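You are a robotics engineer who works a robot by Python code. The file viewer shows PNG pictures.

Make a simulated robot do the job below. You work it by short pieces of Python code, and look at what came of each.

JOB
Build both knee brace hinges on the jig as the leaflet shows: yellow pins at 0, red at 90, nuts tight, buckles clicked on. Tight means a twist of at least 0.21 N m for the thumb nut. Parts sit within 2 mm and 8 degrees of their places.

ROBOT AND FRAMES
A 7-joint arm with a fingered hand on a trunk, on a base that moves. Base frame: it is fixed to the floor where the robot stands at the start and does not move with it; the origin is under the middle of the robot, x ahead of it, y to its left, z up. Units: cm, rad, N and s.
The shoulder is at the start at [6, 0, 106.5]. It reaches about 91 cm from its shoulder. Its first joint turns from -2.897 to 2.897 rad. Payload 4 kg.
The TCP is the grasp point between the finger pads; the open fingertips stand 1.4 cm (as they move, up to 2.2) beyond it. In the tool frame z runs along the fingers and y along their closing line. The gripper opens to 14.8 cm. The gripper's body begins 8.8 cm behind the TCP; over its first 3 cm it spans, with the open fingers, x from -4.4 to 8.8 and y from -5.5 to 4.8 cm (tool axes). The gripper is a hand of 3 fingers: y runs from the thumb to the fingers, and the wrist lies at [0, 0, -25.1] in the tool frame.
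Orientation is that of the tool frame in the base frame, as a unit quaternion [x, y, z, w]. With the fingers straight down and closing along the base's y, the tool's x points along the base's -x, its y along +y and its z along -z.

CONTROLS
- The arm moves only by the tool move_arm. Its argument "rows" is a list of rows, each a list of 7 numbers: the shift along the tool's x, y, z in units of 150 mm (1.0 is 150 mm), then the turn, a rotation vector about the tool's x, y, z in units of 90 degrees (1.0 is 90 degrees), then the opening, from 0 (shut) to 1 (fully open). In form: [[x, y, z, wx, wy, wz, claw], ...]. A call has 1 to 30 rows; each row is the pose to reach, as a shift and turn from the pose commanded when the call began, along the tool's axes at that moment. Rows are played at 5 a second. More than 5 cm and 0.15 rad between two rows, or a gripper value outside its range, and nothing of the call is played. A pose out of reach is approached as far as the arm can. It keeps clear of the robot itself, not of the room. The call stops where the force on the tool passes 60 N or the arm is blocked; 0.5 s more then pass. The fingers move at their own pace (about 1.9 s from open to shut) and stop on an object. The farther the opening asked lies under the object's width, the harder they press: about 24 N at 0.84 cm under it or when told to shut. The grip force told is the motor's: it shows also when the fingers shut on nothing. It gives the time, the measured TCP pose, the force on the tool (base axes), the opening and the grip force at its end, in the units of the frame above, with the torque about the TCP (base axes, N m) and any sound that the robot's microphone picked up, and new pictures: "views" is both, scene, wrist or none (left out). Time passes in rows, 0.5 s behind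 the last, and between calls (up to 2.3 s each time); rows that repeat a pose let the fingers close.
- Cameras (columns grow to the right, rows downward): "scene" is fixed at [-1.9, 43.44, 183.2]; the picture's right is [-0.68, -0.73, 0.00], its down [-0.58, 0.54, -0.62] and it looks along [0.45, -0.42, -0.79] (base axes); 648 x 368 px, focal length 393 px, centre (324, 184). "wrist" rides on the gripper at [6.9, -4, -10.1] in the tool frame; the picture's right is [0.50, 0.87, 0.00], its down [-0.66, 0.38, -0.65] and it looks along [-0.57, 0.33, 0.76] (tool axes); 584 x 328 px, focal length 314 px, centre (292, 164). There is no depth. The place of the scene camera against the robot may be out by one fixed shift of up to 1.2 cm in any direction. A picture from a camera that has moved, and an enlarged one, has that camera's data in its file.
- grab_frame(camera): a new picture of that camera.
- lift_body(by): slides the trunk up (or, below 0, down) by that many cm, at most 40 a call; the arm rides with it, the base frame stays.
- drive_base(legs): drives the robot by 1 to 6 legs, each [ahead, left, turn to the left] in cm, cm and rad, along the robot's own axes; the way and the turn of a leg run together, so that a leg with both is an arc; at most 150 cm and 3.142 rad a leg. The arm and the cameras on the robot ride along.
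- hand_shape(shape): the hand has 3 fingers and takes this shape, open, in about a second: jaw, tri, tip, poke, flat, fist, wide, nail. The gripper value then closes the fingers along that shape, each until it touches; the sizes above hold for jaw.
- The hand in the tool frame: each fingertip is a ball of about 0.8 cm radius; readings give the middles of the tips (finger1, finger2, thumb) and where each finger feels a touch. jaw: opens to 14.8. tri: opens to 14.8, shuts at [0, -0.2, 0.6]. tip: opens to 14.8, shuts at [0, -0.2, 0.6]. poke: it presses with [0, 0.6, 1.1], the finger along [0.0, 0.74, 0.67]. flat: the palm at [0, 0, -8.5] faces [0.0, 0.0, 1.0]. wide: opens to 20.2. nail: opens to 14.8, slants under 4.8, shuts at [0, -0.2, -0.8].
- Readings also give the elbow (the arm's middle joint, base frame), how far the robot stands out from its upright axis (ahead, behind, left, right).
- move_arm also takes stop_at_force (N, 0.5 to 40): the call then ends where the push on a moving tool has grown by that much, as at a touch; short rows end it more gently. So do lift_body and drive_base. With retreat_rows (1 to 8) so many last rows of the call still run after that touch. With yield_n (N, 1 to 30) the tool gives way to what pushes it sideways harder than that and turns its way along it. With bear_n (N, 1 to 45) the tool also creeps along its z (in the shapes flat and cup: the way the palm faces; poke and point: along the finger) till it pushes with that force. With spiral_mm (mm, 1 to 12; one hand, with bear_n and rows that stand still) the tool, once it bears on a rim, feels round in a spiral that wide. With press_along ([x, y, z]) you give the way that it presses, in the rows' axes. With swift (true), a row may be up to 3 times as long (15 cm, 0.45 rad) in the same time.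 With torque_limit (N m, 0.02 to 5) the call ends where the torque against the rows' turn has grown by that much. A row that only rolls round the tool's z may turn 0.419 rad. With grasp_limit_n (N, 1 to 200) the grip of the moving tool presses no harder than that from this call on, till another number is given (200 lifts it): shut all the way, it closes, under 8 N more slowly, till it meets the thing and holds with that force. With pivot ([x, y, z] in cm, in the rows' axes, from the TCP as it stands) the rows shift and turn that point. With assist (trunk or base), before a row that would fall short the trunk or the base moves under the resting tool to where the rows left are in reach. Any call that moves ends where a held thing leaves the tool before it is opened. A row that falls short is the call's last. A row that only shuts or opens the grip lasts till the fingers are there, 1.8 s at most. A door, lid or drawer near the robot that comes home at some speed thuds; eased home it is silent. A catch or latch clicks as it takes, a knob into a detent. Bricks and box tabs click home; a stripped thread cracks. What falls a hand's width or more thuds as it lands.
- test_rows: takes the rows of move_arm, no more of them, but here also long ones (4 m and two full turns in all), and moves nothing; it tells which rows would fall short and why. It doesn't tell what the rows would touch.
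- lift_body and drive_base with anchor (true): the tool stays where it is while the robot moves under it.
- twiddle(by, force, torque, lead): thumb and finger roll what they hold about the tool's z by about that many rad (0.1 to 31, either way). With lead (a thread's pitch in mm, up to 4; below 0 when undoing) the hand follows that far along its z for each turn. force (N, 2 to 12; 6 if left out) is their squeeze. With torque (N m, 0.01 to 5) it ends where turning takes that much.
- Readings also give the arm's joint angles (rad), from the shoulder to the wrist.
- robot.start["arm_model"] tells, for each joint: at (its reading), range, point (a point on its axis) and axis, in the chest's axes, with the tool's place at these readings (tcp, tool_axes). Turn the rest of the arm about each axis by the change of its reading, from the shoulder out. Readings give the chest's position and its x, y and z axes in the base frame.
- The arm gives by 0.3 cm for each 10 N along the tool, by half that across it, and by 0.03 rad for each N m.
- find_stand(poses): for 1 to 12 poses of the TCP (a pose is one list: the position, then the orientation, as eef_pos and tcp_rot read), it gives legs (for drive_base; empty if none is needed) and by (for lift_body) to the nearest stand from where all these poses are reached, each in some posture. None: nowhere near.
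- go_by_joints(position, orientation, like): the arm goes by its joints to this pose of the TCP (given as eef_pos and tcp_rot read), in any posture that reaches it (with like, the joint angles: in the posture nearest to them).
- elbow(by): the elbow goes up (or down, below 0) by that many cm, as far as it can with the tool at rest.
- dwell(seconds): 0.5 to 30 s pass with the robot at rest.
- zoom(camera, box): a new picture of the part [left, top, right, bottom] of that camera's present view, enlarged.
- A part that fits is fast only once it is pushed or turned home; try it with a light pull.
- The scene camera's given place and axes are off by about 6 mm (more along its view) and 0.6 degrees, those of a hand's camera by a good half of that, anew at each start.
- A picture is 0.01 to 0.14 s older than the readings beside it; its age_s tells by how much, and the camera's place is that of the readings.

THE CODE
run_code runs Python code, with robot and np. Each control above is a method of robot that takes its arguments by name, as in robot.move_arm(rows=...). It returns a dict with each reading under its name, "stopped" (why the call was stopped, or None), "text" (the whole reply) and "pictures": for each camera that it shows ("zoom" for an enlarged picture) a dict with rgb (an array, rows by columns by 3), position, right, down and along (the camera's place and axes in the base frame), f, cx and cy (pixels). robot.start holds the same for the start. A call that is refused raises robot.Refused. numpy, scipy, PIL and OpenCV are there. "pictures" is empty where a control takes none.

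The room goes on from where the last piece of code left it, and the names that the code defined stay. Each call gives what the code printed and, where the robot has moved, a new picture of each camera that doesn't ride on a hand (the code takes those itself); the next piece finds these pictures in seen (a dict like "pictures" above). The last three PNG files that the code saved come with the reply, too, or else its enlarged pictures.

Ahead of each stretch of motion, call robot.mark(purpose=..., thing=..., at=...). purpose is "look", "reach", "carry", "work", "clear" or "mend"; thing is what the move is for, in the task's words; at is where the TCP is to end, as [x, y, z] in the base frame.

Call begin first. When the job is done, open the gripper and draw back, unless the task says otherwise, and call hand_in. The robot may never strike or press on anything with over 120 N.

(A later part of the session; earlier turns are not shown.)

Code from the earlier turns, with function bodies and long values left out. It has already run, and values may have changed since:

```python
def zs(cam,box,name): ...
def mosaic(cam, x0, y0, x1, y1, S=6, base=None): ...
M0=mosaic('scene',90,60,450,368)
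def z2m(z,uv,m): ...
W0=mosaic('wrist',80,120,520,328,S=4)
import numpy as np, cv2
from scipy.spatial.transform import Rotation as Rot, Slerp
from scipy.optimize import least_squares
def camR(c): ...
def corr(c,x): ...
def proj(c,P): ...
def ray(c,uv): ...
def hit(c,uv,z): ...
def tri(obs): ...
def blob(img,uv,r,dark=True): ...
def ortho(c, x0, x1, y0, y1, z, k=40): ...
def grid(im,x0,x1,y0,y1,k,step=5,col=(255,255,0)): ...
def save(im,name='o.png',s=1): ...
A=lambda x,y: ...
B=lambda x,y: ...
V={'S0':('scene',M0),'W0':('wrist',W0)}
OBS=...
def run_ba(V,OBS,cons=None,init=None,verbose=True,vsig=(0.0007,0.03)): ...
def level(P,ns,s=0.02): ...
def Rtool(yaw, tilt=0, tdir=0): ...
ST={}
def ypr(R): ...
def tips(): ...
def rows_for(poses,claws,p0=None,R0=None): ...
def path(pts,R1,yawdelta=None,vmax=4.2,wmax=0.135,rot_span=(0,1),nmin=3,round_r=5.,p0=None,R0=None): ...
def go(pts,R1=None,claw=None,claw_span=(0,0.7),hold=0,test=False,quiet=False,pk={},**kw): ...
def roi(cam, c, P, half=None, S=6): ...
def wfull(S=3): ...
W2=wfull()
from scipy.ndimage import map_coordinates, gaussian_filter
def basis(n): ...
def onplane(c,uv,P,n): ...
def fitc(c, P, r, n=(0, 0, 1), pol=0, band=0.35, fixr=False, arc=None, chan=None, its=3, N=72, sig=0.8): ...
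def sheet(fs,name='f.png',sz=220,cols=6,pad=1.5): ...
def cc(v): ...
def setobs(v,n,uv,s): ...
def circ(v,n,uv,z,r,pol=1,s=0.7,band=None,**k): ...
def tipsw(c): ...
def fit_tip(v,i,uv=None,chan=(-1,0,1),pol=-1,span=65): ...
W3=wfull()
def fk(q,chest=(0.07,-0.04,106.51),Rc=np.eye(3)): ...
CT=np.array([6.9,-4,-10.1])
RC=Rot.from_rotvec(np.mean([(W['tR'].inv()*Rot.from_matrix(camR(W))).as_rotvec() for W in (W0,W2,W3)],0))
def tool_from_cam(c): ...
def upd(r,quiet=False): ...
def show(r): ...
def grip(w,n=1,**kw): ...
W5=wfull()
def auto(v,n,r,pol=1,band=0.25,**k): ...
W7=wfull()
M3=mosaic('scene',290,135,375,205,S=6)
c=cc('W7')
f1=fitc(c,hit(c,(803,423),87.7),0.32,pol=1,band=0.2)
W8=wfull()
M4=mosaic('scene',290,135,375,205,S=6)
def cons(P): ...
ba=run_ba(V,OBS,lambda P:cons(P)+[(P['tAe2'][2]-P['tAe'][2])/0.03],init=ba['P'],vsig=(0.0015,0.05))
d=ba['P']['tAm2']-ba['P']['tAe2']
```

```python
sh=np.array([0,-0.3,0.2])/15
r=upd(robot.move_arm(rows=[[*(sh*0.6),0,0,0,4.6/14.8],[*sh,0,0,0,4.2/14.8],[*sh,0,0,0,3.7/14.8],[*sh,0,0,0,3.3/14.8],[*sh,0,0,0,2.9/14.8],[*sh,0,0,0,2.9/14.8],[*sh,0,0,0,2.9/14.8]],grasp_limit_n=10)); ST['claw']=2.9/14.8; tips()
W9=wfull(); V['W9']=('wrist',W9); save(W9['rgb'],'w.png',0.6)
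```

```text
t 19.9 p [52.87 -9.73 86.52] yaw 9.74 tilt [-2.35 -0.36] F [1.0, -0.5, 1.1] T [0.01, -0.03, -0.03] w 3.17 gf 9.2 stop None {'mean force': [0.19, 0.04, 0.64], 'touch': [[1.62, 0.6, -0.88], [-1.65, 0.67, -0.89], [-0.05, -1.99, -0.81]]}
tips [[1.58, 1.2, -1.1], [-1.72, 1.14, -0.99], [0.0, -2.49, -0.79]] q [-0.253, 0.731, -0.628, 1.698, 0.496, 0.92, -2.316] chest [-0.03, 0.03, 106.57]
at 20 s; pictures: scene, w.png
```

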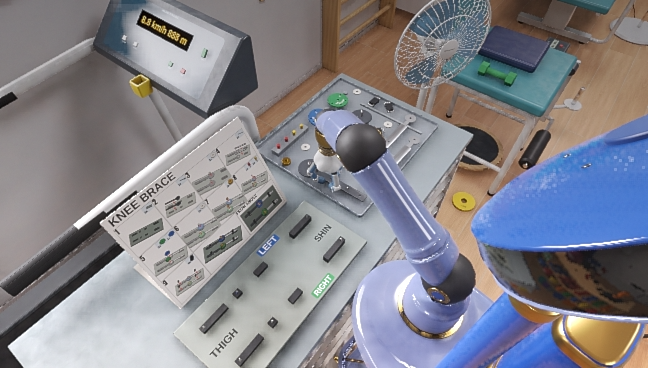

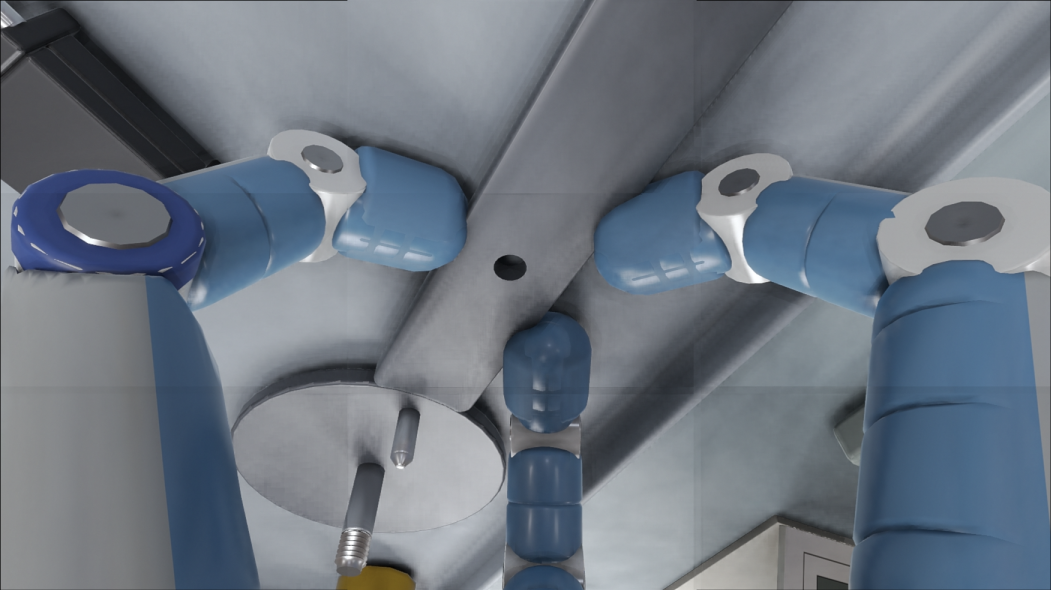

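```python
S=corr(M0,ba['xs'])
for nm,uv in (('Lm',B(402,598)),('Le',B(202,806)),('Rm',B(614,771)),('Re',B(417,1001))): print(nm,hit(S,uv,88.98))
robot.mark(purpose='carry',thing='thigh bar',at=[40.6,32.6,88.7])
p=ST['p'].copy()
r=upd(robot.move_arm(rows=rows_for([(p+[0,0,z],ST['R']) for z in (0.4,1.1,2.0,3.0)],[ST['claw']]*4))); tips()
c=robot.grab_frame(camera='wrist')['pictures']['wrist']; save(c['rgb'],'w.png',1.8)
```

```text
Lm [40.559 32.879 88.98 ]
Le [38.712 43.717 88.98 ]
Rm [28.8   30.735 88.98 ]
Re [26.913 41.595 88.98 ]
t 21.1 p [52.85 -9.63 89.53] yaw 9.6 tilt [-2.45 -0.3 ] F [0.1, 1.1, -1.1] T [0.0, 0.05, 0.0] w 3.13 gf 5.3 stop None {'touch': [[1.66, 0.58, -0.78], [-1.62, 0.77, -0.58], [0.03, -1.92, -0.72]]}
tips [[1.72, 1.22, -1.0], [-1.63, 1.27, -0.93], [0.0, -2.49, -0.79]] q [-0.267, 0.681, -0.649, 1.681, 0.456, 0.981, -2.286] chest [-0.02, 0.03, 106.57]
at 21 s; pictures: scene, w.png
```

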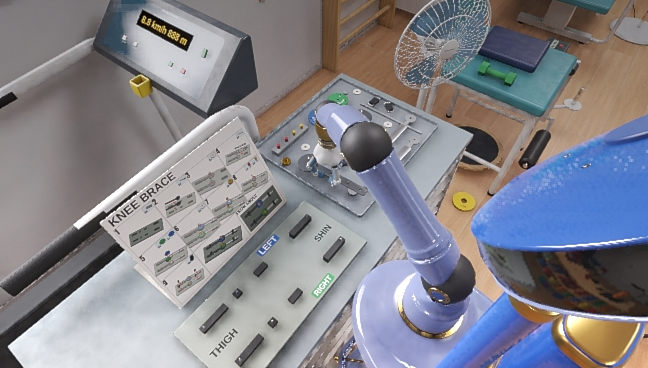

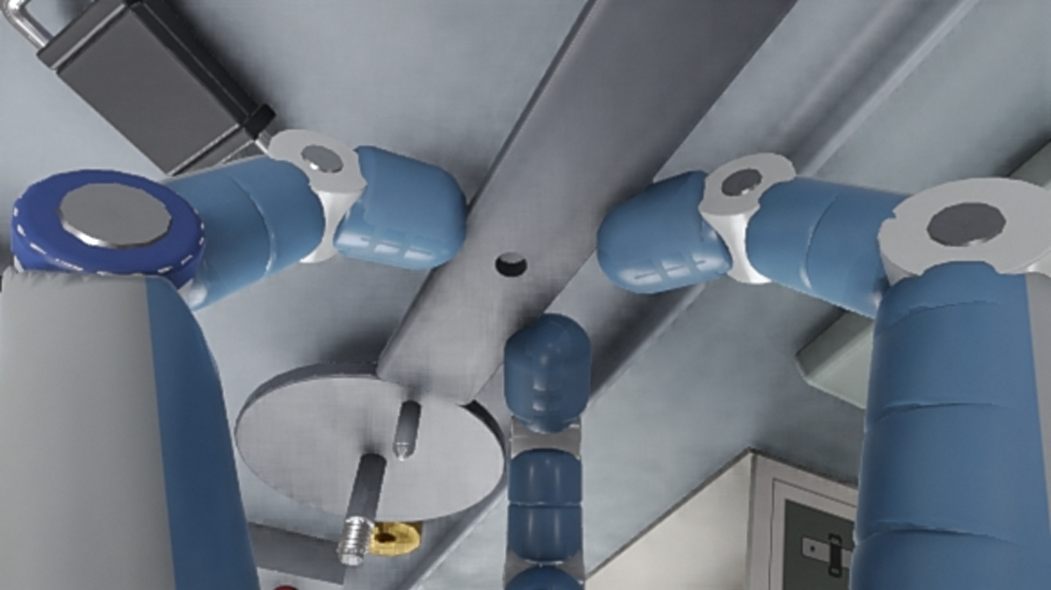

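```python
Rj=Rtool(-80.3)
pts=[[50,-8,95],[38,8,96],[38.5,28,95],[41.2,33.0,93.8]]
go(pts,Rj,test=True)
r=go(pts,Rj,pk=dict(vmax=3.2,wmax=0.11,round_r=10,rot_span=(0.05,0.85))); tips()
W10=wfull(); V['W10']=('wrist',W10); save(W10['rgb'],'w.png',0.7)
M5=mosaic('scene',180,210,340,368,S=6); V['S5']=('scene',M5); save(M5['rgb'],'s.png',1)
```

```text
15 rows every row is in reach
fingertips at the last pose, as now bent (base frame): [[41.8, 34.7, 94.7], [42.5, 31.4, 94.7], [38.5, 32.4, 94.5]]
t 25.5 p [41.02 32.93 93.61] yaw -79.95 tilt [ 0.04 -0.19] F [0.2, 0.0, -0.7] T [0.04, 0.02, 0.01] w 3.13 gf 6.2 stop None {'touch': [[1.61, 0.69, -0.79], [-1.69, 0.72, -0.5], [-0.05, -1.89, -0.76]]}
tips [[1.68, 1.22, -1.15], [-1.63, 1.27, -0.93], [0.0, -2.49, -0.79]] q [-1.375, 0.667, -0.876, 1.679, 0.569, 1.072, 0.145] chest [-0.05, -0.01, 106.44]
at 26 s; pictures: scene, w.png, s.png
```

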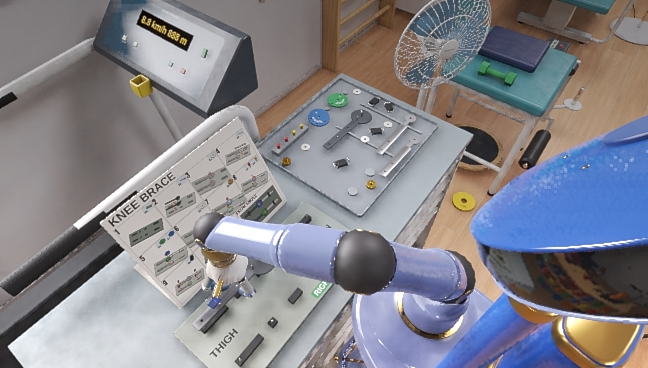

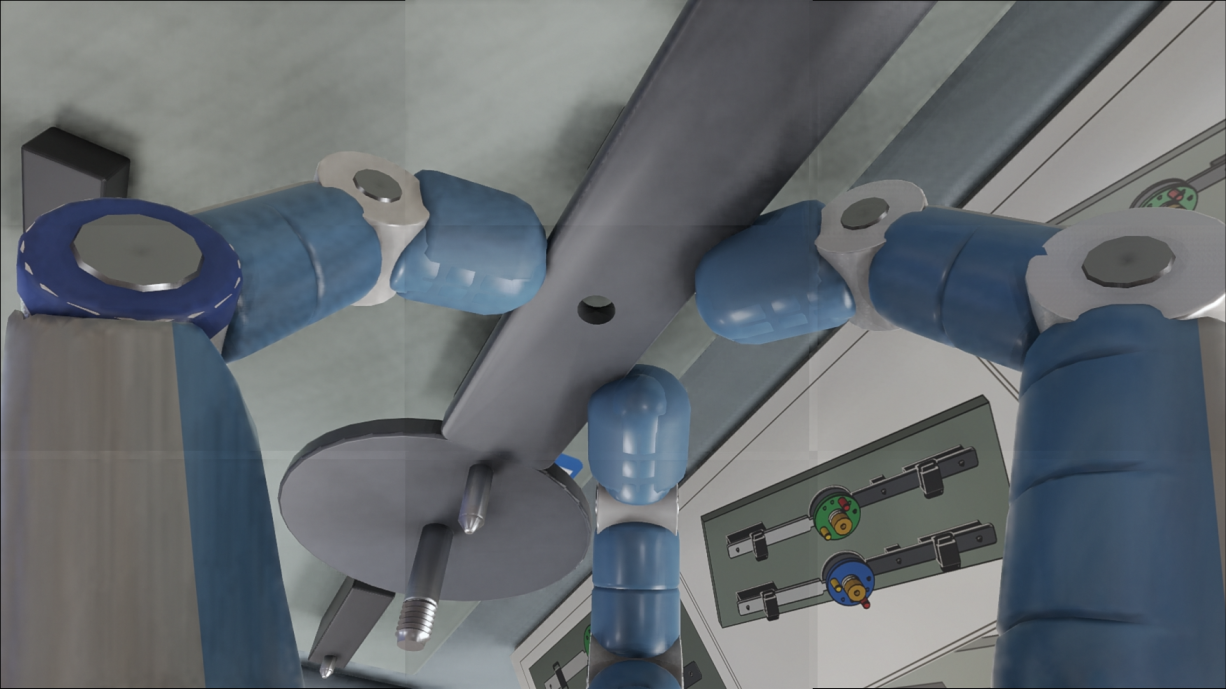

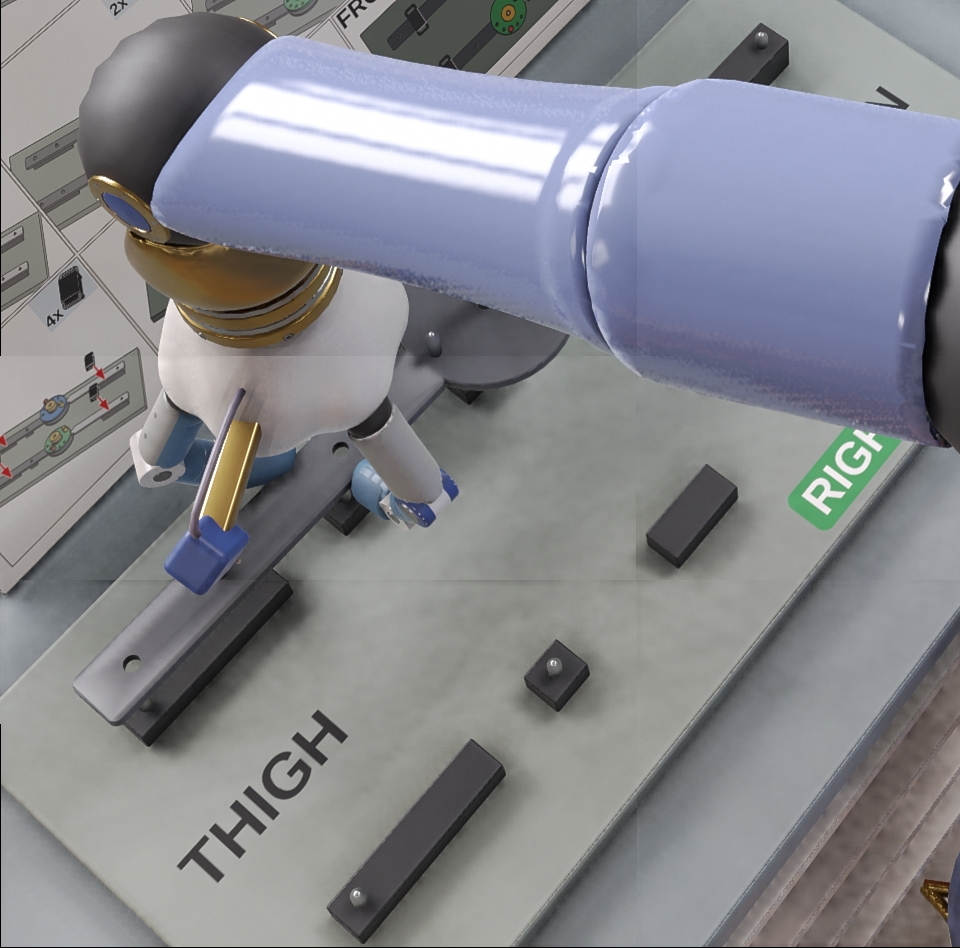

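```python
lib6=r'''
def m_circle(c,r,a0=0,a1=360,n=40,**k):
    th=np.radians(np.linspace(a0,a1,n,endpoint=(a1-a0)<360))
    return dict(P=np.array(c)+r*np.stack([np.cos(th),np.sin(th),0*th],1),T=np.stack([-np.sin(th),np.cos(th),0*th],1),**k)
def m_seg(a,b,n=15,**k):
    a,b=np.array(a,float),np.array(b,float); t=np.linspace(0,1,n)[:,None]
    return dict(P=a+(b-a)*t,T=np.tile((b-a)/np.linalg.norm(b-a),(n,1)),**k)
def m_limb(cb,xy,r,z0,z1,n=10,**k):
    d=cb[:2]-np.array(xy); D=np.linalg.norm(d); an=np.arctan2(d[1],d[0]); h=np.arccos(r/D); out=[]
    for s in (1,-1):
        q=np.array(xy)+r*np.array([np.cos(an+s*h),np.sin(an+s*h)]); out.append(m_seg([*q,z0],[*q,z1],n,**k))
    return out
def m_far(cb,c,r,span=90,near=False,n=24,**k):
    an=np.degrees(np.arctan2(c[1]-cb[1],c[0]-cb[0]))+(180 if near else 0); return m_circle(c,r,an-span,an+span,n,**k)
def edgefit(model,R0,t0,cams,sr=(0.1,0.1,0.1),st=(1,1,1),ranges=(0.25,0.15,0.08,0.05,0.04),p0=(),sp=(),masks=None,verbose=True,extra=None,Rp=None,tp=None):
    # model(cam position in body frame, cam index, params) -> curves.
    x=np.r_[np.zeros(6),p0]; t0=np.array(t0,float); x00=x.copy()
    if Rp is not None: x00[:3]=(Rp*R0.inv()).as_rotvec()
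    if tp is not None: x00[3:6]=np.array(tp)-t0
    pose=lambda x:(Rot.from_rotvec(x[:3])*R0,t0+x[3:6])
    G=[cv2.GaussianBlur(c['rgb'].astype(np.float32),(0,0),1.0) for c in cams]
    def pts(x,i,cb):
        cur=model(cb,i,x[6:]); R,t=pose(x)
        return R.apply(np.vstack([m['P'] for m in cur]))+t,R.apply(np.vstack([m['T'] for m in cur])),cur
    for rg in ranges:
        D=[]
        for i,c in enumerate(cams):
            R,t=pose(x); cb=R.inv().apply(c['position']-t); P,T,cur=pts(x,i,cb)
            pol=np.concatenate([np.full(len(m['P']),m.get('pol',0)) for m in cur])
            uv=proj(c,P); tg=proj(c,P+1e-3*T)-uv; tg/=np.linalg.norm(tg,axis=1)[:,None]; nr=np.stack([-tg[:,1],tg[:,0]],1)
            px=np.linalg.norm(t-c['position'])/c['f']; w=max(2.0,rg/px); s=np.linspace(-w,w,41)
            Q=(uv[:,None,:]+s[None,:,None]*nr[:,None,:]).astype(np.float32)
            val=np.stack([map_coordinates(G[i][...,k],[Q[...,1],Q[...,0]],order=1,mode='nearest') for k in range(3)],-1)
            gr=np.gradient(val,s[1]-s[0],axis=1); mag=np.linalg.norm(gr,axis=2)/1.732
            mag=np.where((pol[:,None]!=0)&(gr.mean(2)*pol[:,None]<0),0,mag)
            mag=gaussian_filter(mag,(0,max(0.5,0.5/(s[1]-s[0]))))
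            k=(mag*(1-0.4*(s/w)**2)).argmax(1); k=np.clip(k,1,39); ar=np.arange(len(k))
            for _ in range(4): k=np.clip(k+(mag[ar,k+1]>mag[ar,k]).astype(int)-(mag[ar,k-1]>mag[ar,k]).astype(int),1,39)
            m=mag[ar,k]; den=mag[ar,k-1]-2*m+mag[ar,k+1]; off=np.clip(np.where(den<-1e-6,0.5*(mag[ar,k-1]-mag[ar,k+1])/np.minimum(den,-1e-6),0),-1,1)
            H,W=c['rgb'].shape[:2]; E=uv+(s[k]+off*(s[1]-s[0]))[:,None]*nr
            ok=(m>1.0)&(k>1)&(k<39)&(uv[:,0]>3)&(uv[:,0]<W-4)&(uv[:,1]>3)&(uv[:,1]<H-4)
            if masks and masks[i] is not None: ok&=~masks[i][np.clip(uv[:,1].astype(int),0,H-1),np.clip(uv[:,0].astype(int),0,W-1)]
            D.append((cb,ok,E,nr,max(0.6,w/6),c.get('sig',1.0)))
        def res(x):
            r=[]
            for i,c in enumerate(cams):
                cb,ok,E,nr,sc,sg=D[i]; e=((proj(c,pts(x,i,cb)[0])-E)*nr).sum(1)[ok]
                r.append(np.sign(e)*np.sqrt(np.log1p((e/sc)**2))*0.6/sg)
            r.append((x-x00)/np.r_[sr,st,sp])
            if extra: r.append(np.array(extra(*pose(x),x[6:])))
            return np.concatenate(r)
        so=least_squares(res,x,x_scale=np.r_[[0.01]*3,[0.05]*(len(x)-3)],max_nfev=25); x=so.x
    R,t=pose(x); sd=np.sqrt(np.diag(np.linalg.pinv(so.jac.T@so.jac))); vis=[]
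    for i,c in enumerate(cams):
        cb,ok,E,nr,sc,sg=D[i]; uv=proj(c,pts(x,i,cb)[0]); e=((uv-E)*nr).sum(1); vis.append((c,uv,ok&(np.abs(e)<1.5*sc)))
        if verbose: print('  cam',i,'inl',vis[-1][2].sum(),'/',len(ok),'med %.2f'%np.median(np.abs(e[ok])) if ok.any() else '')
    if verbose: print('  t',t,'+-',sd[3:6],'az %.2f'%azim(R),'n(deg)',np.degrees(R.apply([0,0,1])[:2]).round(2),'+-',np.degrees(sd[:3]).round(2),'par',x[6:])
    return dict(R=R,t=t,p=x[6:],sd=sd,vis=vis)
def azim(R):
    x=R.apply([1,0,0]); return np.degrees(np.arctan2(x[1],x[0]))
def drawfit(fs,name='f.png',H=480,pad=25):
    ims=[]
    for f in (fs if isinstance(fs,list) else [fs]):
        for c,uv,ok in f['vis']:
            h,w=c['rgb'].shape[:2]; ins=(uv[:,0]>0)&(uv[:,0]<w)&(uv[:,1]>0)&(uv[:,1]<h)
            if not ins.any(): continue
            lo=np.maximum(uv[ins].min(0)-pad,0); hi=np.minimum(uv[ins].max(0)+pad,[w,h]); k=min(H/(hi[1]-lo[1]),1.5*H/(hi[0]-lo[0]))
            M=np.array([[k,0,-k*lo[0]],[0,k,-k*lo[1]]]); im=cv2.warpAffine(c['rgb'],M,(int((hi[0]-lo[0])*k),H),flags=cv2.INTER_CUBIC)
            for q,o in zip(uv[ins],ok[ins]): cv2.circle(im,tuple(np.round(M@[*q,1]).astype(int).tolist()),1,(0,255,0) if o else (255,0,0),-1)
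            ims.append(im)
    save(np.hstack(ims),name)
def fmask(c,dil=7):
    im=cv2.GaussianBlur(c['rgb'],(0,0),1.5).astype(float); m=((im[...,2]-im[...,0])/(im[...,2]+10)>0.27)
    return cv2.dilate(m.astype(np.uint8),np.ones((dil,dil),np.uint8))>0
def Rz(a): return Rot.from_euler('z',a,degrees=True)
def m_thigh(cb,i,p):
    rd,hb=p[:2] if len(p) else (3.8,2.85)
    out=[m_circle([8.5,0,0],0.32,n=30,pol=1),m_circle([19.5,0,0],0.32,n=30,pol=1),m_circle([0,0,0],rd,25,335,n=70),m_circle([0,0,hb],0.29,n=14)]
    out+=m_limb(cb,(0,0),0.35,0.4,1.8,n=10)+m_limb(cb,(2.9,0),0.25,0.3,1.2,n=8)
    return out
'''
open('lib6.py','w').write(lib6); exec(lib6)
# check the model on the bar as it lay (known views)
Pm,Pe=ba['P']['tAm'],ba['P']['tAe']; ex=(Pe-Pm)/np.linalg.norm(Pe-Pm); ey=np.cross([0,0,1],ex); ey/=np.linalg.norm(ey)
R0=Rot.from_matrix(np.array([ex,ey,np.cross(ex,ey)]).T)
f0=edgefit(m_thigh,R0,Pm-8.5*ex,[cc('W2'),cc('S0')],p0=(3.8,2.85),sp=(0.2,0.2),masks=[fmask(W2),None])
Rb=Rz(99.7); c1,c2=cc('W10'),corr(M5,ba['xs'])
Pm=tri([(c1,(851,442)),(c2,(341,448))]); print(Pm,hit(c2,(132,662),Pm[2]))
f1=edgefit(m_thigh,Rb,Pm-Rb.apply([8.5,0,0]),[c1,c2],p0=f0['p'],sp=(0.01,0.01),masks=[fmask(W10),None],ranges=(0.4,0.25,0.15,0.08,0.05,0.04))
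drawfit([f0,f1],H=420)
```

```text
cam 0 inl 83 / 180 med 0.63
  cam 1 inl 143 / 180 med 0.31
  t [61.093 -8.246 87.104] +- [0.007 0.006 0.012] az -170.20 n(deg) [2.08 1.9 ] +- [0.16 0.07 0.05] par [3.865 2.878]
[40.808 32.093 92.584] [38.838 43.112 92.584]
  cam 0 inl 42 / 180 med 0.71
  cam 1 inl 51 / 180 med 0.70
  t [42.315 23.662 92.454] +- [0.011 0.014 0.014] az 99.88 n(deg) [-5.49 -2.47] +- [0.15 0.33 0.07] par [3.87  2.882]
at 26 s; pictures: f.png
```

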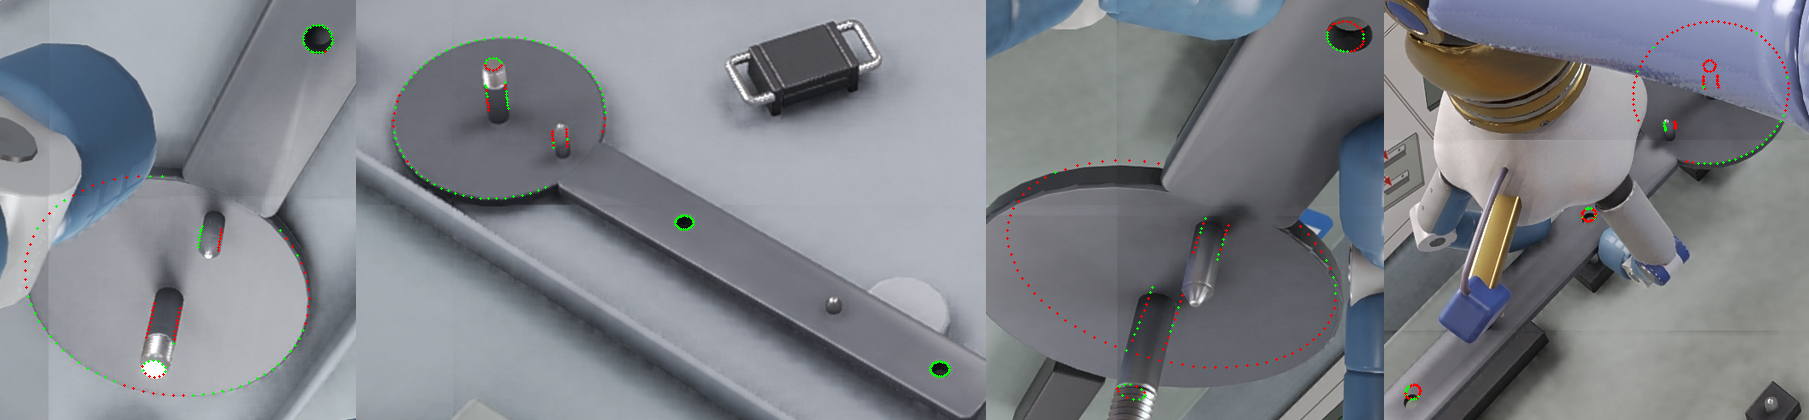

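```python
def crops(items,name='c.png',half=40,k=4,cols=5):
    ims=[]
    for c,uv in items:
        x0,y0=int(uv[0])-half,int(uv[1])-half
        M=np.array([[k,0,-k*x0],[0,k,-k*y0]],float); im=cv2.warpAffine(c['rgb'],M,(2*half*k,2*half*k),flags=cv2.INTER_CUBIC)
        lo,hi=np.percentile(im,[1,99]); im=(np.clip((im-lo)/(hi-lo+1),0,1)**0.7*255).astype(np.uint8)
        st=10 if half<=50 else 20
        for g in range((x0//st+1)*st,x0+2*half,st): cv2.line(im,((g-x0)*k,0),((g-x0)*k,6),(255,255,0),1); (g%(2*st)==0) and cv2.putText(im,str(g),((g-x0)*k-14,18),0,0.38,(255,255,0),1)
        for g in range((y0//st+1)*st,y0+2*half,st): cv2.line(im,(0,(g-y0)*k),(6,(g-y0)*k),(255,255,0),1); (g%(2*st)==0) and cv2.putText(im,str(g),(8,(g-y0)*k+4),0,0.38,(255,255,0),1)
        u,v=np.round(M@[*uv,1]).astype(int).tolist(); cv2.drawMarker(im,(u,v),(255,0,0),cv2.MARKER_CROSS,9,1); ims.append(im)
    cols=min(cols,len(ims))
    while len(ims)%cols: ims.append(np.zeros_like(ims[0]))
    save(np.vstack([np.hstack(ims[i:i+cols]) for i in range(0,len(ims),cols)]),name)
crops([(W10,(31,210)),(W10,(147,256)),(W10,(519,840)),(W10,(563,853)),(W10,(468,965)),(W10,(1218,845)),(W10,(1203,751)),
 (M0,B(738,652)),(M0,B(706,628)),(M0,B(741,253)),(M0,B(713,234)),(M0,B(821,133)),(M0,B(311,266)),(M0,B(318,310))],half=30,k=4,cols=7)
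```

```text
at 26 s; pictures: c.png
```

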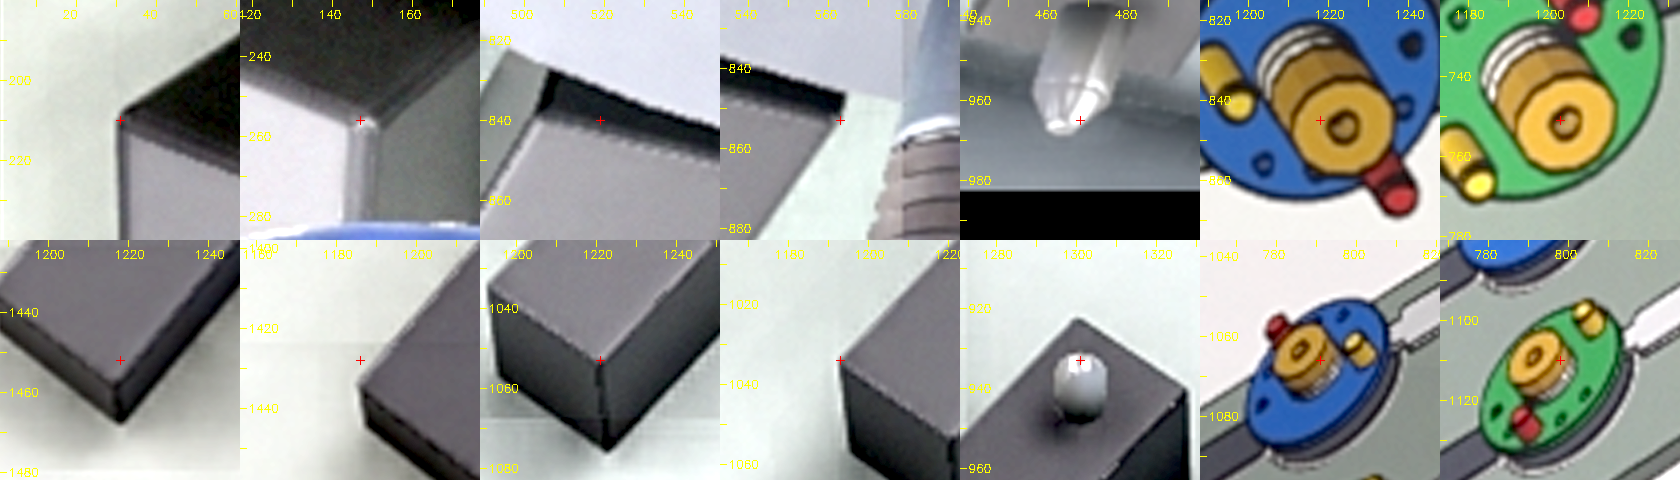

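```python
OBS[:]=[o for o in OBS if o[1] not in ('hL3','hL4')]
for v,n,uv,s in [('S0','hR3',(1217.5,1457),1.2),('W10','hR3',(31,210),1.5),('S0','hR4',(1185.5,1434),1.2),('W10','hR4',(149,256),1.5),
 ('S0','sL3',(1221,1053),1.2),('W10','sL3',(503.5,839),1.5),('S0','sL4',(1193,1034),1.2),('W10','sL4',(563,853.5),1.5),
 ('S0','sLp',(1300.5,933.5),1),('W10','sLp',(463,967),1),('W0','sLp',(1187,552),1.5),
 ('S0','lb2',(786.5,1063.5),0.8),('W10','lb2',(1223.5,846.5),0.8),('S0','lg2',(791.5,1109),0.8),('W10','lg2',(1204,751.5),0.8)]: setobs(v,n,uv,s)
FS=[]
circ('W10','h_m',(851,442),94.45,0.32,band=0.15); circ('S5','h_m',(341,448),94.45,0.32,band=0.15,pol=0); circ('S5','h_e',(132,662),94.6,0.32,band=0.15,pol=0)
sheet(FS)
def cons(P):
    r=level(P,['sR1','sR2','sR3','sR4','sL1','sL2','sL3','sL4'])+level(P,['hL1','hL2','hR3','hR4'])+level(P,['n1','n2'])+level(P,['pR1','pR2','pY1','pY2'])
    r.append((P['tAm'][2]-0.5-(P['tAe'][2]-P['tAm'][2])*12.4/11-86.45)/0.07); r.append((P['tAe2'][2]-P['tAe'][2])/0.03)
    r.append((P['h_e'][2]-P['h_m'][2]-0.2)/0.3); r.append((P['h_m'][2]-94.45)/0.1)
    return r
ba2=run_ba(V,OBS,cons,init=ba['P'],vsig=(0.0015,0.05))
for n in ('tAm','tAe','h_m','h_e','hR3','hR4','sL3','sLp'): print(n,ba2['P'][n],ba2['SD'][n])
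print(ba2['xv'])
```

```text
W10 h_m [851.46  442.769] r 0.327 rms 0.19
S5 h_m [340.121 449.253] r 0.334 rms 0.06
S5 h_e [131.379 663.214] r 0.334 rms 0.06
cost 35.744903092041724 nobs 99
scene [  0.257   4.063 -10.566  -0.46    0.177  -1.784] [2.01  2.727 1.577 0.325 0.248 0.335]
wrist [-2.216 -3.076  3.686 -0.255  0.284  0.405] [1.619 1.879 1.958 0.052 0.088 0.118]
 res S0 hL1 [0.252 4.169]
tAm [53.109 -9.403 87.46 ] [0.08  0.064 0.079]
tAe [ 42.263 -11.284  87.91 ] [0.098 0.075 0.117]
h_m [40.311 32.842 94.45 ] [0.081 0.086 0.086]
h_e [38.397 43.651 94.65 ] [0.168 0.105 0.312]
hR3 [29.589 24.486 88.863] [0.105 0.082 0.1  ]
hR4 [31.28  24.831 88.862] [0.1   0.081 0.1  ]
sL3 [43.941 12.241 89.742] [0.077 0.071 0.099]
sLp [45.994  5.53  90.652] [0.077 0.072 0.106]
{'W0': array([ 0.   ,  0.   ,  0.001,  0.01 , -0.023,  0.003]), 'W2': array([ 0.001, -0.001, -0.   , -0.004, -0.051,  0.027]), 'W3': array([-0.001, -0.001, -0.002, -0.095,  0.012, -0.029]), 'W5': array([-0.001,  0.   ,  0.004,  0.082,  0.06 ,  0.012]), 'W8': array([-0.   , -0.   , -0.   , -0.007,  0.011,  0.   ]), 'W10': array([ 0.   ,  0.   , -0.001, -0.02 ,  0.   , -0.004])}
at 26 s; pictures: f.png
```

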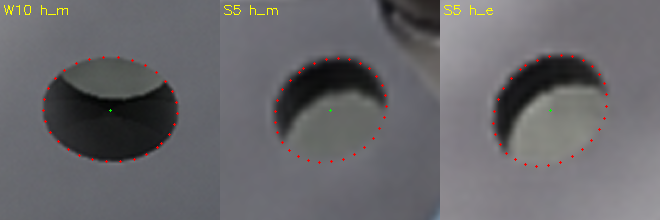

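```python
OBS[:]=[o for o in OBS if o[1] not in ('hL1','hL2')]
ba=run_ba(V,OBS,cons,init=ba2['P'],vsig=(0.0015,0.05))
def m_thigh(cb,i,p):
    rd,hb,rb,xd,rdw,xm=p if len(p) else TP
    out=[m_circle([xm,0,0],0.325,n=30),m_circle([xm+11,0,0],0.325,n=30),m_circle([0,0,0],rd,25,335,n=70),m_circle([0,0,hb],0.295,n=14)]
    out+=m_limb(cb,(0,0),rb,0.4,1.8,n=10)+m_limb(cb,(xd,0),rdw,0.3,1.2,n=8)
    return out
Pm,Pe=ba['P']['tAm'],ba['P']['tAe']; ex=(Pe-Pm)/np.linalg.norm(Pe-Pm); ey=np.cross([0,0,1],ex); ey/=np.linalg.norm(ey); print(np.linalg.norm(Pe-Pm))
R0=Rot.from_matrix(np.array([ex,ey,np.cross(ex,ey)]).T)
f0=edgefit(m_thigh,R0,Pm-8.5*ex,[cc('W2'),cc('W3'),cc('W5'),cc('S0')],p0=(3.87,2.88,0.36,3.0,0.25,8.5),sp=(0.2,0.2,0.1,0.2,0.1,0.1),masks=[fmask(W2),fmask(W3),fmask(W5),None])
TP=f0['p']
c1,c2=cc('W10'),cc('S5'); Pm=ba['P']['h_m']; Rb=Rz(100)*Rot.from_euler('y',-1.5,degrees=True)
f1=edgefit(m_thigh,Rb,Pm-Rb.apply([8.5,0,0]),[c1,c2],masks=[fmask(W10),None],ranges=(0.3,0.2,0.15,0.08,0.05,0.04))
f0['vis']=f0['vis'][1:2]
drawfit([f0,f1],H=520)
S=cc('S0')
crops([(M0,B(402,592)),(M0,B(202,800)),(M0,B(614,765)),(M0,B(417,995)),(M0,B(821,138)),(M0,B(1025,272))],half=36,k=4,cols=6)
```

```text
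cost 30.36766160716927 nobs 95
scene [-0.503  3.152 -9.994 -0.368  0.092 -1.728] [2.106 2.932 1.656 0.347 0.259 0.336]
wrist [-2.859 -2.232  4.545 -0.258  0.287  0.418] [1.768 1.977 2.153 0.052 0.088 0.118]
11.014796991816205
  cam 0 inl 121 / 180 med 0.29
  cam 1 inl 118 / 180 med 0.31
  cam 2 inl 39 / 180 med 1.08
  cam 3 inl 146 / 180 med 0.33
  t [61.517 -7.892 87.102] +- [0.009 0.004 0.009] az -170.06 n(deg) [2.05 1.87] +- [0.08 0.06 0.03] par [3.827 2.847 0.391 3.037 0.273 8.541]
  cam 0 inl 114 / 180 med 0.28
  cam 1 inl 94 / 180 med 0.38
  t [41.911 24.437 94.051] +- [0.004 0.008 0.006] az 100.59 n(deg) [ 0.55 -2.46] +- [0.06 0.07 0.04] par []
at 26 s; pictures: f.png, c.png
```

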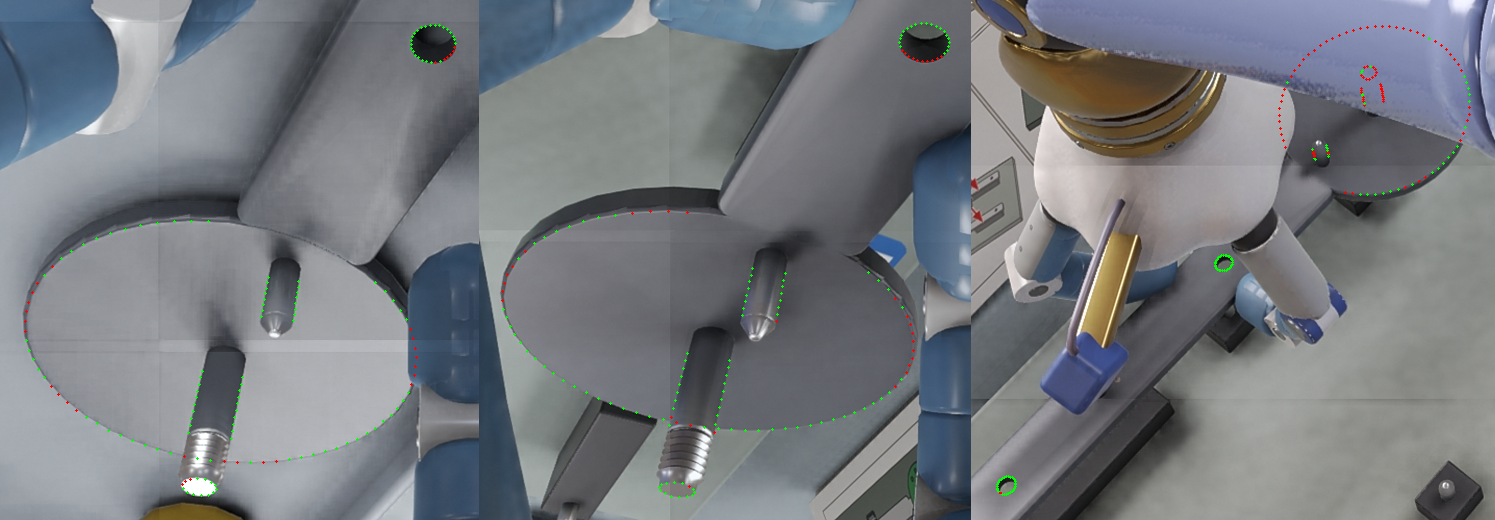

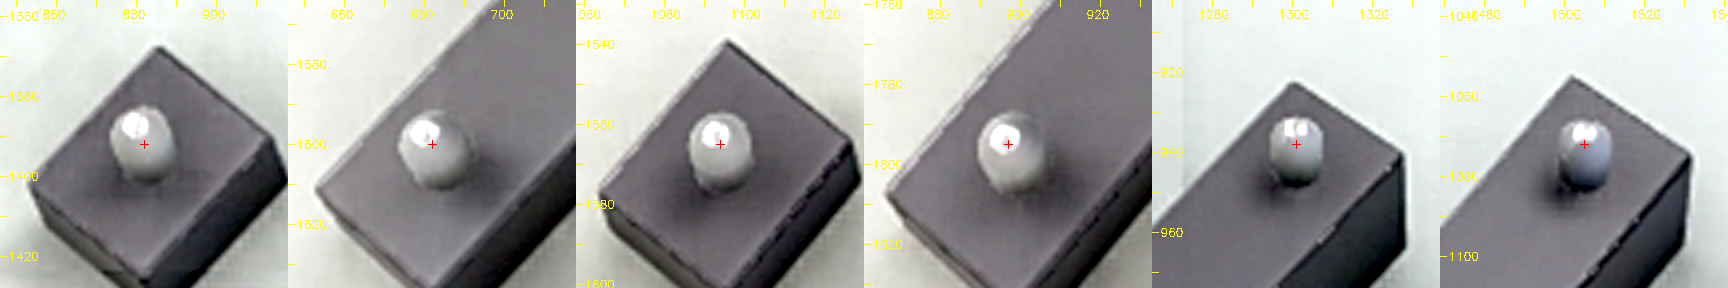

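```python
def m_rect(x0,x1,y0,y1,z,n=8):
    e=0.12
    return [m_seg([x0+e,y0,z],[x1-e,y0,z],n),m_seg([x0+e,y1,z],[x1-e,y1,z],n),m_seg([x0,y0+e,z],[x0,y1-e,z],6),m_seg([x1,y0+e,z],[x1,y1-e,z],6)]
def m_jig(cb,i,p):
    Y,hw,hub,mid,l0,l1,s0,s1,zs,xs,rp=p if len(p) else JP
    out=[]
    for y in (-Y,Y):
        out+=m_rect(-hub,hub,y-hw,y+hw,0)+m_rect(8.5-mid,8.5+mid,y-hw,y+hw,0)+m_rect(l0,l1,y-hw,y+hw,0,16)+m_rect(s1,s0,y-hw,y+hw,zs,16)
        for x,z in ((8.5,0),(19.5,0),(xs,zs)): out+=m_limb(cb,(x,y),rp,z+0.1,z+0.45,n=6)
    return out
S=cc('S0'); Lm=hit(S,(884,1396.6),88.86); Rm=hit(S,(1095.5,1569),88.86); print(Lm,Rm,np.linalg.norm(Lm-Rm))
RJ=Rz(np.degrees(np.arctan2(*(Rm-Lm)[1::-1]))-90); t0=(Lm+Rm)/2-RJ.apply([8.5,0,0]); print(azim(RJ))
for n,uv,z in (('hub',(1217.5,1457),88.86),('l0',B(352,688),88.86),('l1',(654,1611),88.86),('s0',(1221,1053),89.75),('s1',(1300,922),89.75),('sp',(1301,942),89.75)): print(n,RJ.inv().apply(hit(S,uv,z)-t0))
fj=edgefit(m_jig,RJ,t0,[S,cc('W0'),cc('W10')],sr=(0.0005,0.0005,0.02),p0=(6,0.85,2,1.0,12.6,20.3,-11.7,-19.5,0.9,-18.7,0.3),sp=[0.3]*11,ranges=(0.2,0.15,0.1,0.08,0.06),masks=[None,fmask(W0),fmask(W10)])
fj['vis']=fj['vis'][:1]; drawfit(fj,H=1000)
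```

```text
[41.119 33.2   88.86 ] [29.357 31.077 88.86 ] 11.952126741768582
100.22963216369385
hub [1.945 6.892 0.   ]
l0 [12.607 -4.869  0.   ]
l1 [20.44  -6.876  0.   ]
s0 [-12.624  -5.081   0.89 ]
s1 [-20.516  -6.743   0.89 ]
sp [-19.651  -5.986   0.89 ]
  cam 0 inl 309 / 360 med 0.26
  cam 1 inl 83 / 360 med 0.50
  cam 2 inl 56 / 360 med 0.38
  t [36.678 23.787 88.951] +- [0.005 0.006 0.011] az 99.91 n(deg) [0.02 0.  ] +- [0.03 0.03 0.01] par [  6.004   0.848   1.968   0.969  12.522  20.293 -11.672 -19.54    0.943 -19.069   0.297]
at 26 s; pictures: f.png
```

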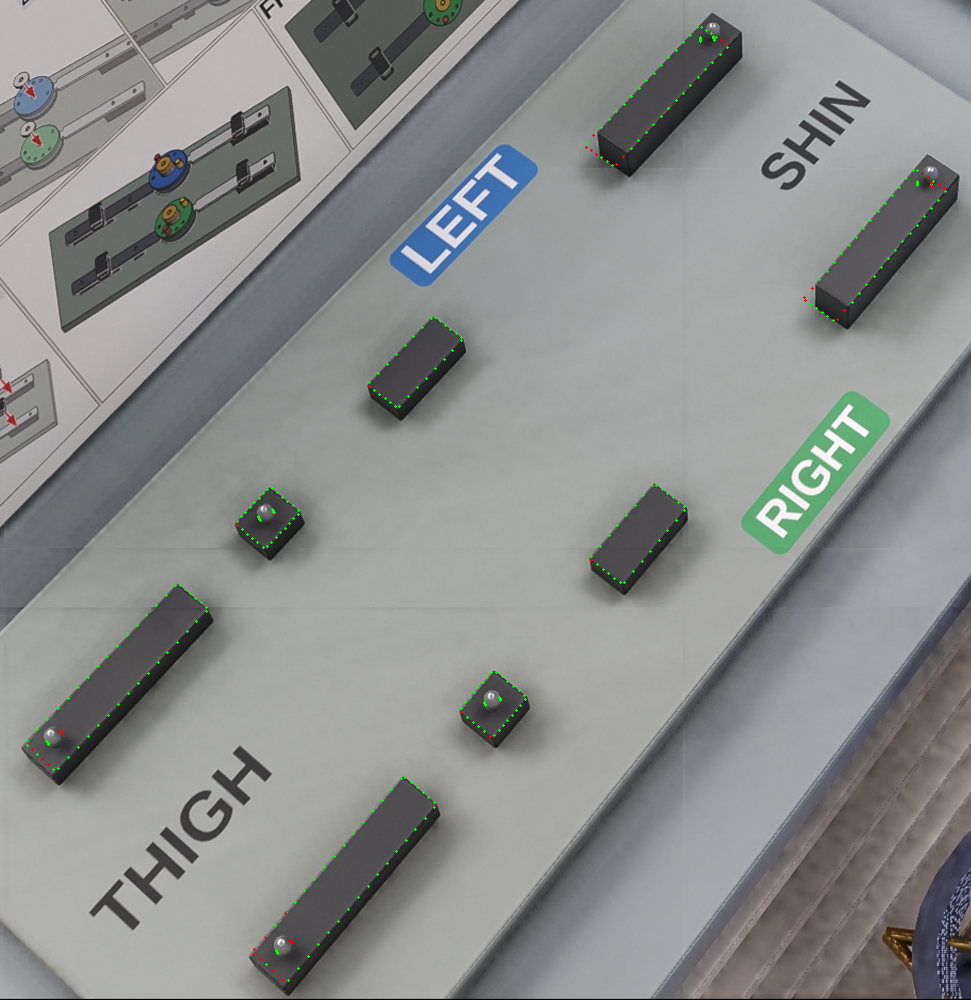

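```python
fj=edgefit(m_jig,fj['R'],fj['t'],[S,cc('W0'),cc('W10')],sr=(0.0005,0.0005,0.02),p0=(6,0.85,2,1.0,12.5,20.5,-12.5,-20.5,0.9,-19.5,0.3),sp=[0.01]+[0.1]*10,ranges=(0.15,0.1,0.08,0.06),masks=[None,fmask(W0),fmask(W10)])
JP=fj['p']; RJ=Rz(azim(fj['R'])); tJ=fj['t'].copy()
def J(x,side,z=0,y=0): return tJ+RJ.apply([x,(-6 if side=='L' else 6)+y,z])
def tool_for(f,Rt,tt):
    # tool pose that brings the held body (fit f) to pose Rt,tt
    dR=Rt*f['R'].inv(); return tt+dR.apply(ST['p']-f['t']),dR*ST['R']
pt,Rt=tool_for(f1,RJ,J(0,'L',0.5)); print('seat',pt,ypr(Rt))
r=go(pt+[0,0,1.3],Rt,pk=dict(vmax=1.6)); tips()
def look(P,half=45,S=6):
    w=wfull(); s0=corr(robot.start['pictures']['scene'],ba['xs']); u,v=proj(s0,P)
    m=mosaic('scene',max(0,int(u-half)),max(0,int(v-half)),min(648,int(u+half)),min(368,int(v+half)),S=S)
    ST['w_raw']=w; ST['s_raw']=m
    return wcorr(w),corr(m,ba['xs'])
def wcorr(w):
    # wrist camera on the fused tool pose
    d=dict(w); d['position']=w['tp']+w['tR'].apply(CT); d['right'],d['down'],d['along']=(w['tR']*RC).as_matrix().T
    return corr(d,ba['xw'])
cw,cs=look(J(9,'L',1),half=52)
f2=edgefit(m_thigh,RJ,J(0,'L',1.8),[cw,cs],masks=[fmask(cw),None],ranges=(0.3,0.2,0.15,0.08,0.05,0.04))
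def rel(f,x,side): return RJ.inv().apply(f['t']+f['R'].apply([x,0,0])-J(x,side))
print('mid',rel(f2,8.5,'L'),'end',rel(f2,19.5,'L'),'hub',rel(f2,0,'L'))
drawfit(f2,H=600)
```

```text
cam 0 inl 333 / 360 med 0.19
  cam 1 inl 122 / 360 med 0.34
  cam 2 inl 50 / 360 med 0.56
  t [36.698 23.785 88.932] +- [0.004 0.005 0.009] az 99.97 n(deg) [0.02 0.  ] +- [0.03 0.03 0.01] par [  6.003   0.845   1.966   0.969  12.525  20.59  -12.554 -20.499   0.894 -19.529   0.3  ]
seat [41.815 33.296 88.616] (np.float64(-80.56), array([ 0.56, -2.66]))
t 26.8 p [41.71 33.28 90.01] yaw -80.35 tilt [ 0.46 -2.4 ] F [0.4, 0.6, -1.2] T [0.02, -0.01, 0.0] w 3.13 gf 5.8 stop None {'touch': [[1.57, 0.7, -0.75], [-1.73, 0.7, -0.5], [-0.02, -1.88, -0.88]]}
tips [[1.68, 1.22, -1.15], [-1.63, 1.27, -0.93], [0.0, -2.49, -0.79]] q [-1.358, 0.768, -0.864, 1.651, 0.611, 1.044, 0.141] chest [-0.06, -0.03, 106.39]
  cam 0 inl 106 / 180 med 0.34
  cam 1 inl 42 / 180 med 1.02
  t [42.507 24.807 90.802] +- [0.005 0.009 0.006] az 100.05 n(deg) [ 0.03 -0.32] +- [0.06 0.08 0.04] par []
mid [0.001 0.114 1.919] end [0.001 0.128 1.981] hub [0.001 0.102 1.871]
at 27 s; pictures: scene, f.png
```

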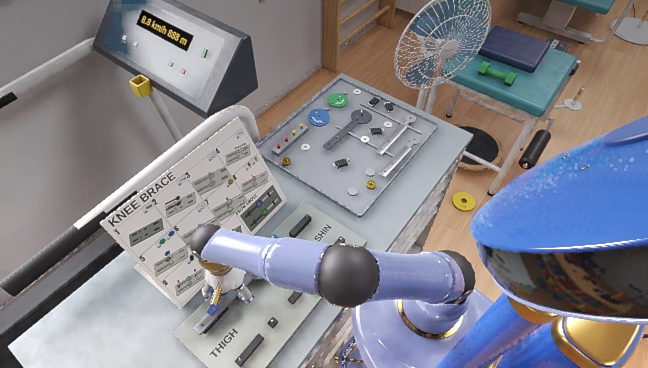

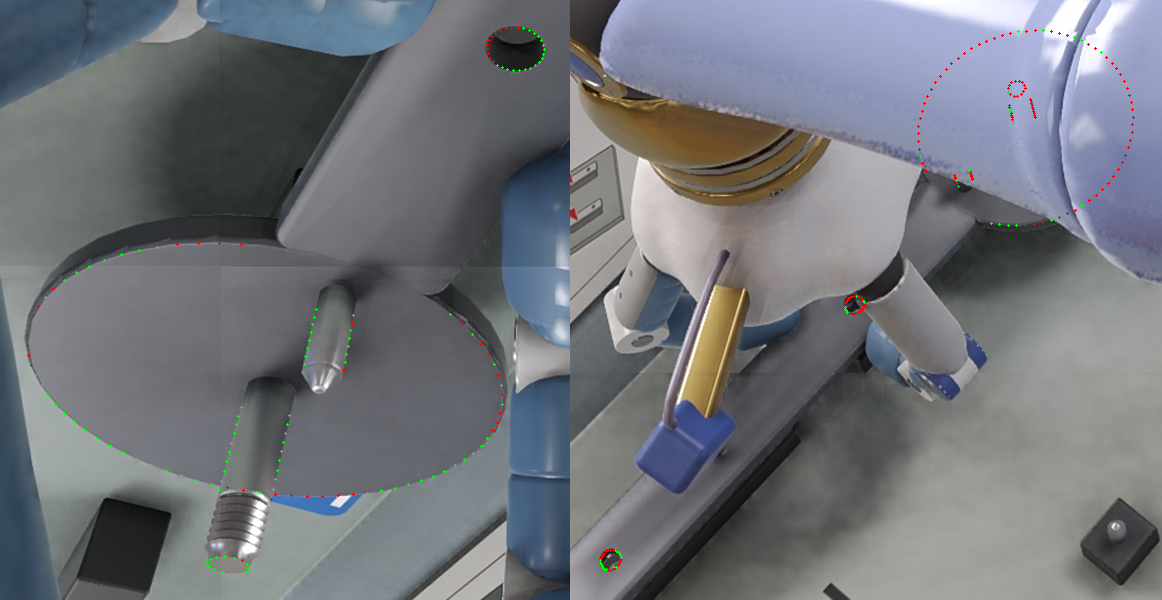

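```python
FS=[]
for x in (8.5,19.5):
    P=f2['t']+f2['R'].apply([x,0,0]); f=fitc(cs,P,0.325,band=0.2,pol=1,fixr=True); FS.append((str(x),f)); print(RJ.inv().apply(f['P']-J(x,'L')),f['rms'])
sheet(FS,pad=3,sz=300)
fjw=edgefit(m_jig,RJ,tJ,[cw],sr=(0.001,0.001,0.001),st=(0.1,0.1,0.1),ranges=(0.2,0.15,0.1,0.08,0.06),masks=[fmask(cw)])
print(RJ.inv().apply(fjw['t']-tJ))
fw=edgefit(m_thigh,f2['R'],f2['t'],[cw],masks=[fmask(cw)],ranges=(0.1,0.08,0.05,0.04)); print(rel(fw,8.5,'L'),rel(fw,19.5,'L'))
```

```text
[0.009 0.007 1.919] 0.30442034291979736
[0.036 0.074 1.981] 0.11078313622264904
  cam 0 inl 26 / 360 med 0.43
  t [36.573 23.823 88.922] +- [0.011 0.022 0.022] az 100.03 n(deg) [0.   0.02] +- [0.05 0.06 0.03] par []
[ 0.06   0.116 -0.009]
  cam 0 inl 117 / 180 med 0.29
  t [42.501 24.826 90.812] +- [0.006 0.014 0.008] az 100.17 n(deg) [ 0.06 -0.35] +- [0.08 0.08 0.04] par []
[0.02  0.134 1.933] [0.02  0.172 2.001]
at 27 s; pictures: f.png
```

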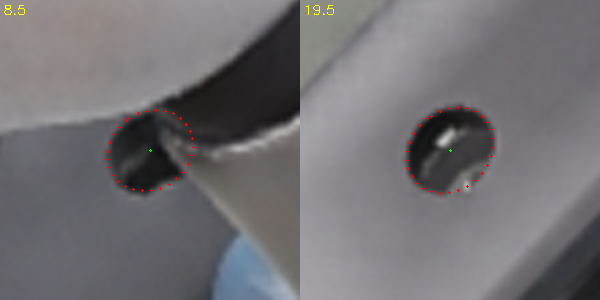

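```python
r=go(ST['p']+RJ.apply([0,-0.03,-1.6]),Rt*Rot.identity() if False else ST['R'],pk=dict(vmax=0.35),stop_at_force=2.5); tips()
cw,cs=look(J(9,'L',1),half=52)
fw=edgefit(m_thigh,RJ,J(0,'L',0.6),[cw],masks=[fmask(cw)],ranges=(0.3,0.2,0.1,0.08,0.05,0.04)); print(rel(fw,0,'L'),rel(fw,8.5,'L'),rel(fw,19.5,'L'))
save(np.hstack([cw['rgb'][250:874,350:1200],cs['rgb']]),'o.png')
```

```text
t 28.8 p [41.77 33.28 88.6 ] yaw -80.36 tilt [ 0.44 -2.52] F [0.9, 0.1, -1.3] T [0.01, 0.02, 0.02] w 3.14 gf 6.4 stop stopped in row 7: the force on the tool changed by as much as was asked; the commanded pose now lies on the row's line, as far along as the tool got {'touch': [[1.58, 0.69, -0.79], [-1.68, 0.63, -0.42], [-0.01, -1.94, -0.81]], 'stopped in row 7': "the force on the tool changed by as much as was asked; the commanded pose now lies on the row's line, as far along as the tool got"}
tips [[1.68, 1.22, -1.15], [-1.63, 1.27, -0.93], [0.0, -2.49, -0.79]] q [-1.346, 0.785, -0.843, 1.662, 0.623, 1.014, 0.131] chest [-0.05, -0.02, 106.39]
  cam 0 inl 113 / 180 med 0.31
  t [42.574 24.825 89.445] +- [0.007 0.014 0.008] az 100.26 n(deg) [-0.34 -0.18] +- [0.07 0.08 0.05] par []
[0.007 0.032 0.514] [0.007 0.075 0.531] [0.007 0.131 0.554]
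at 29 s; pictures: scene, o.png
```

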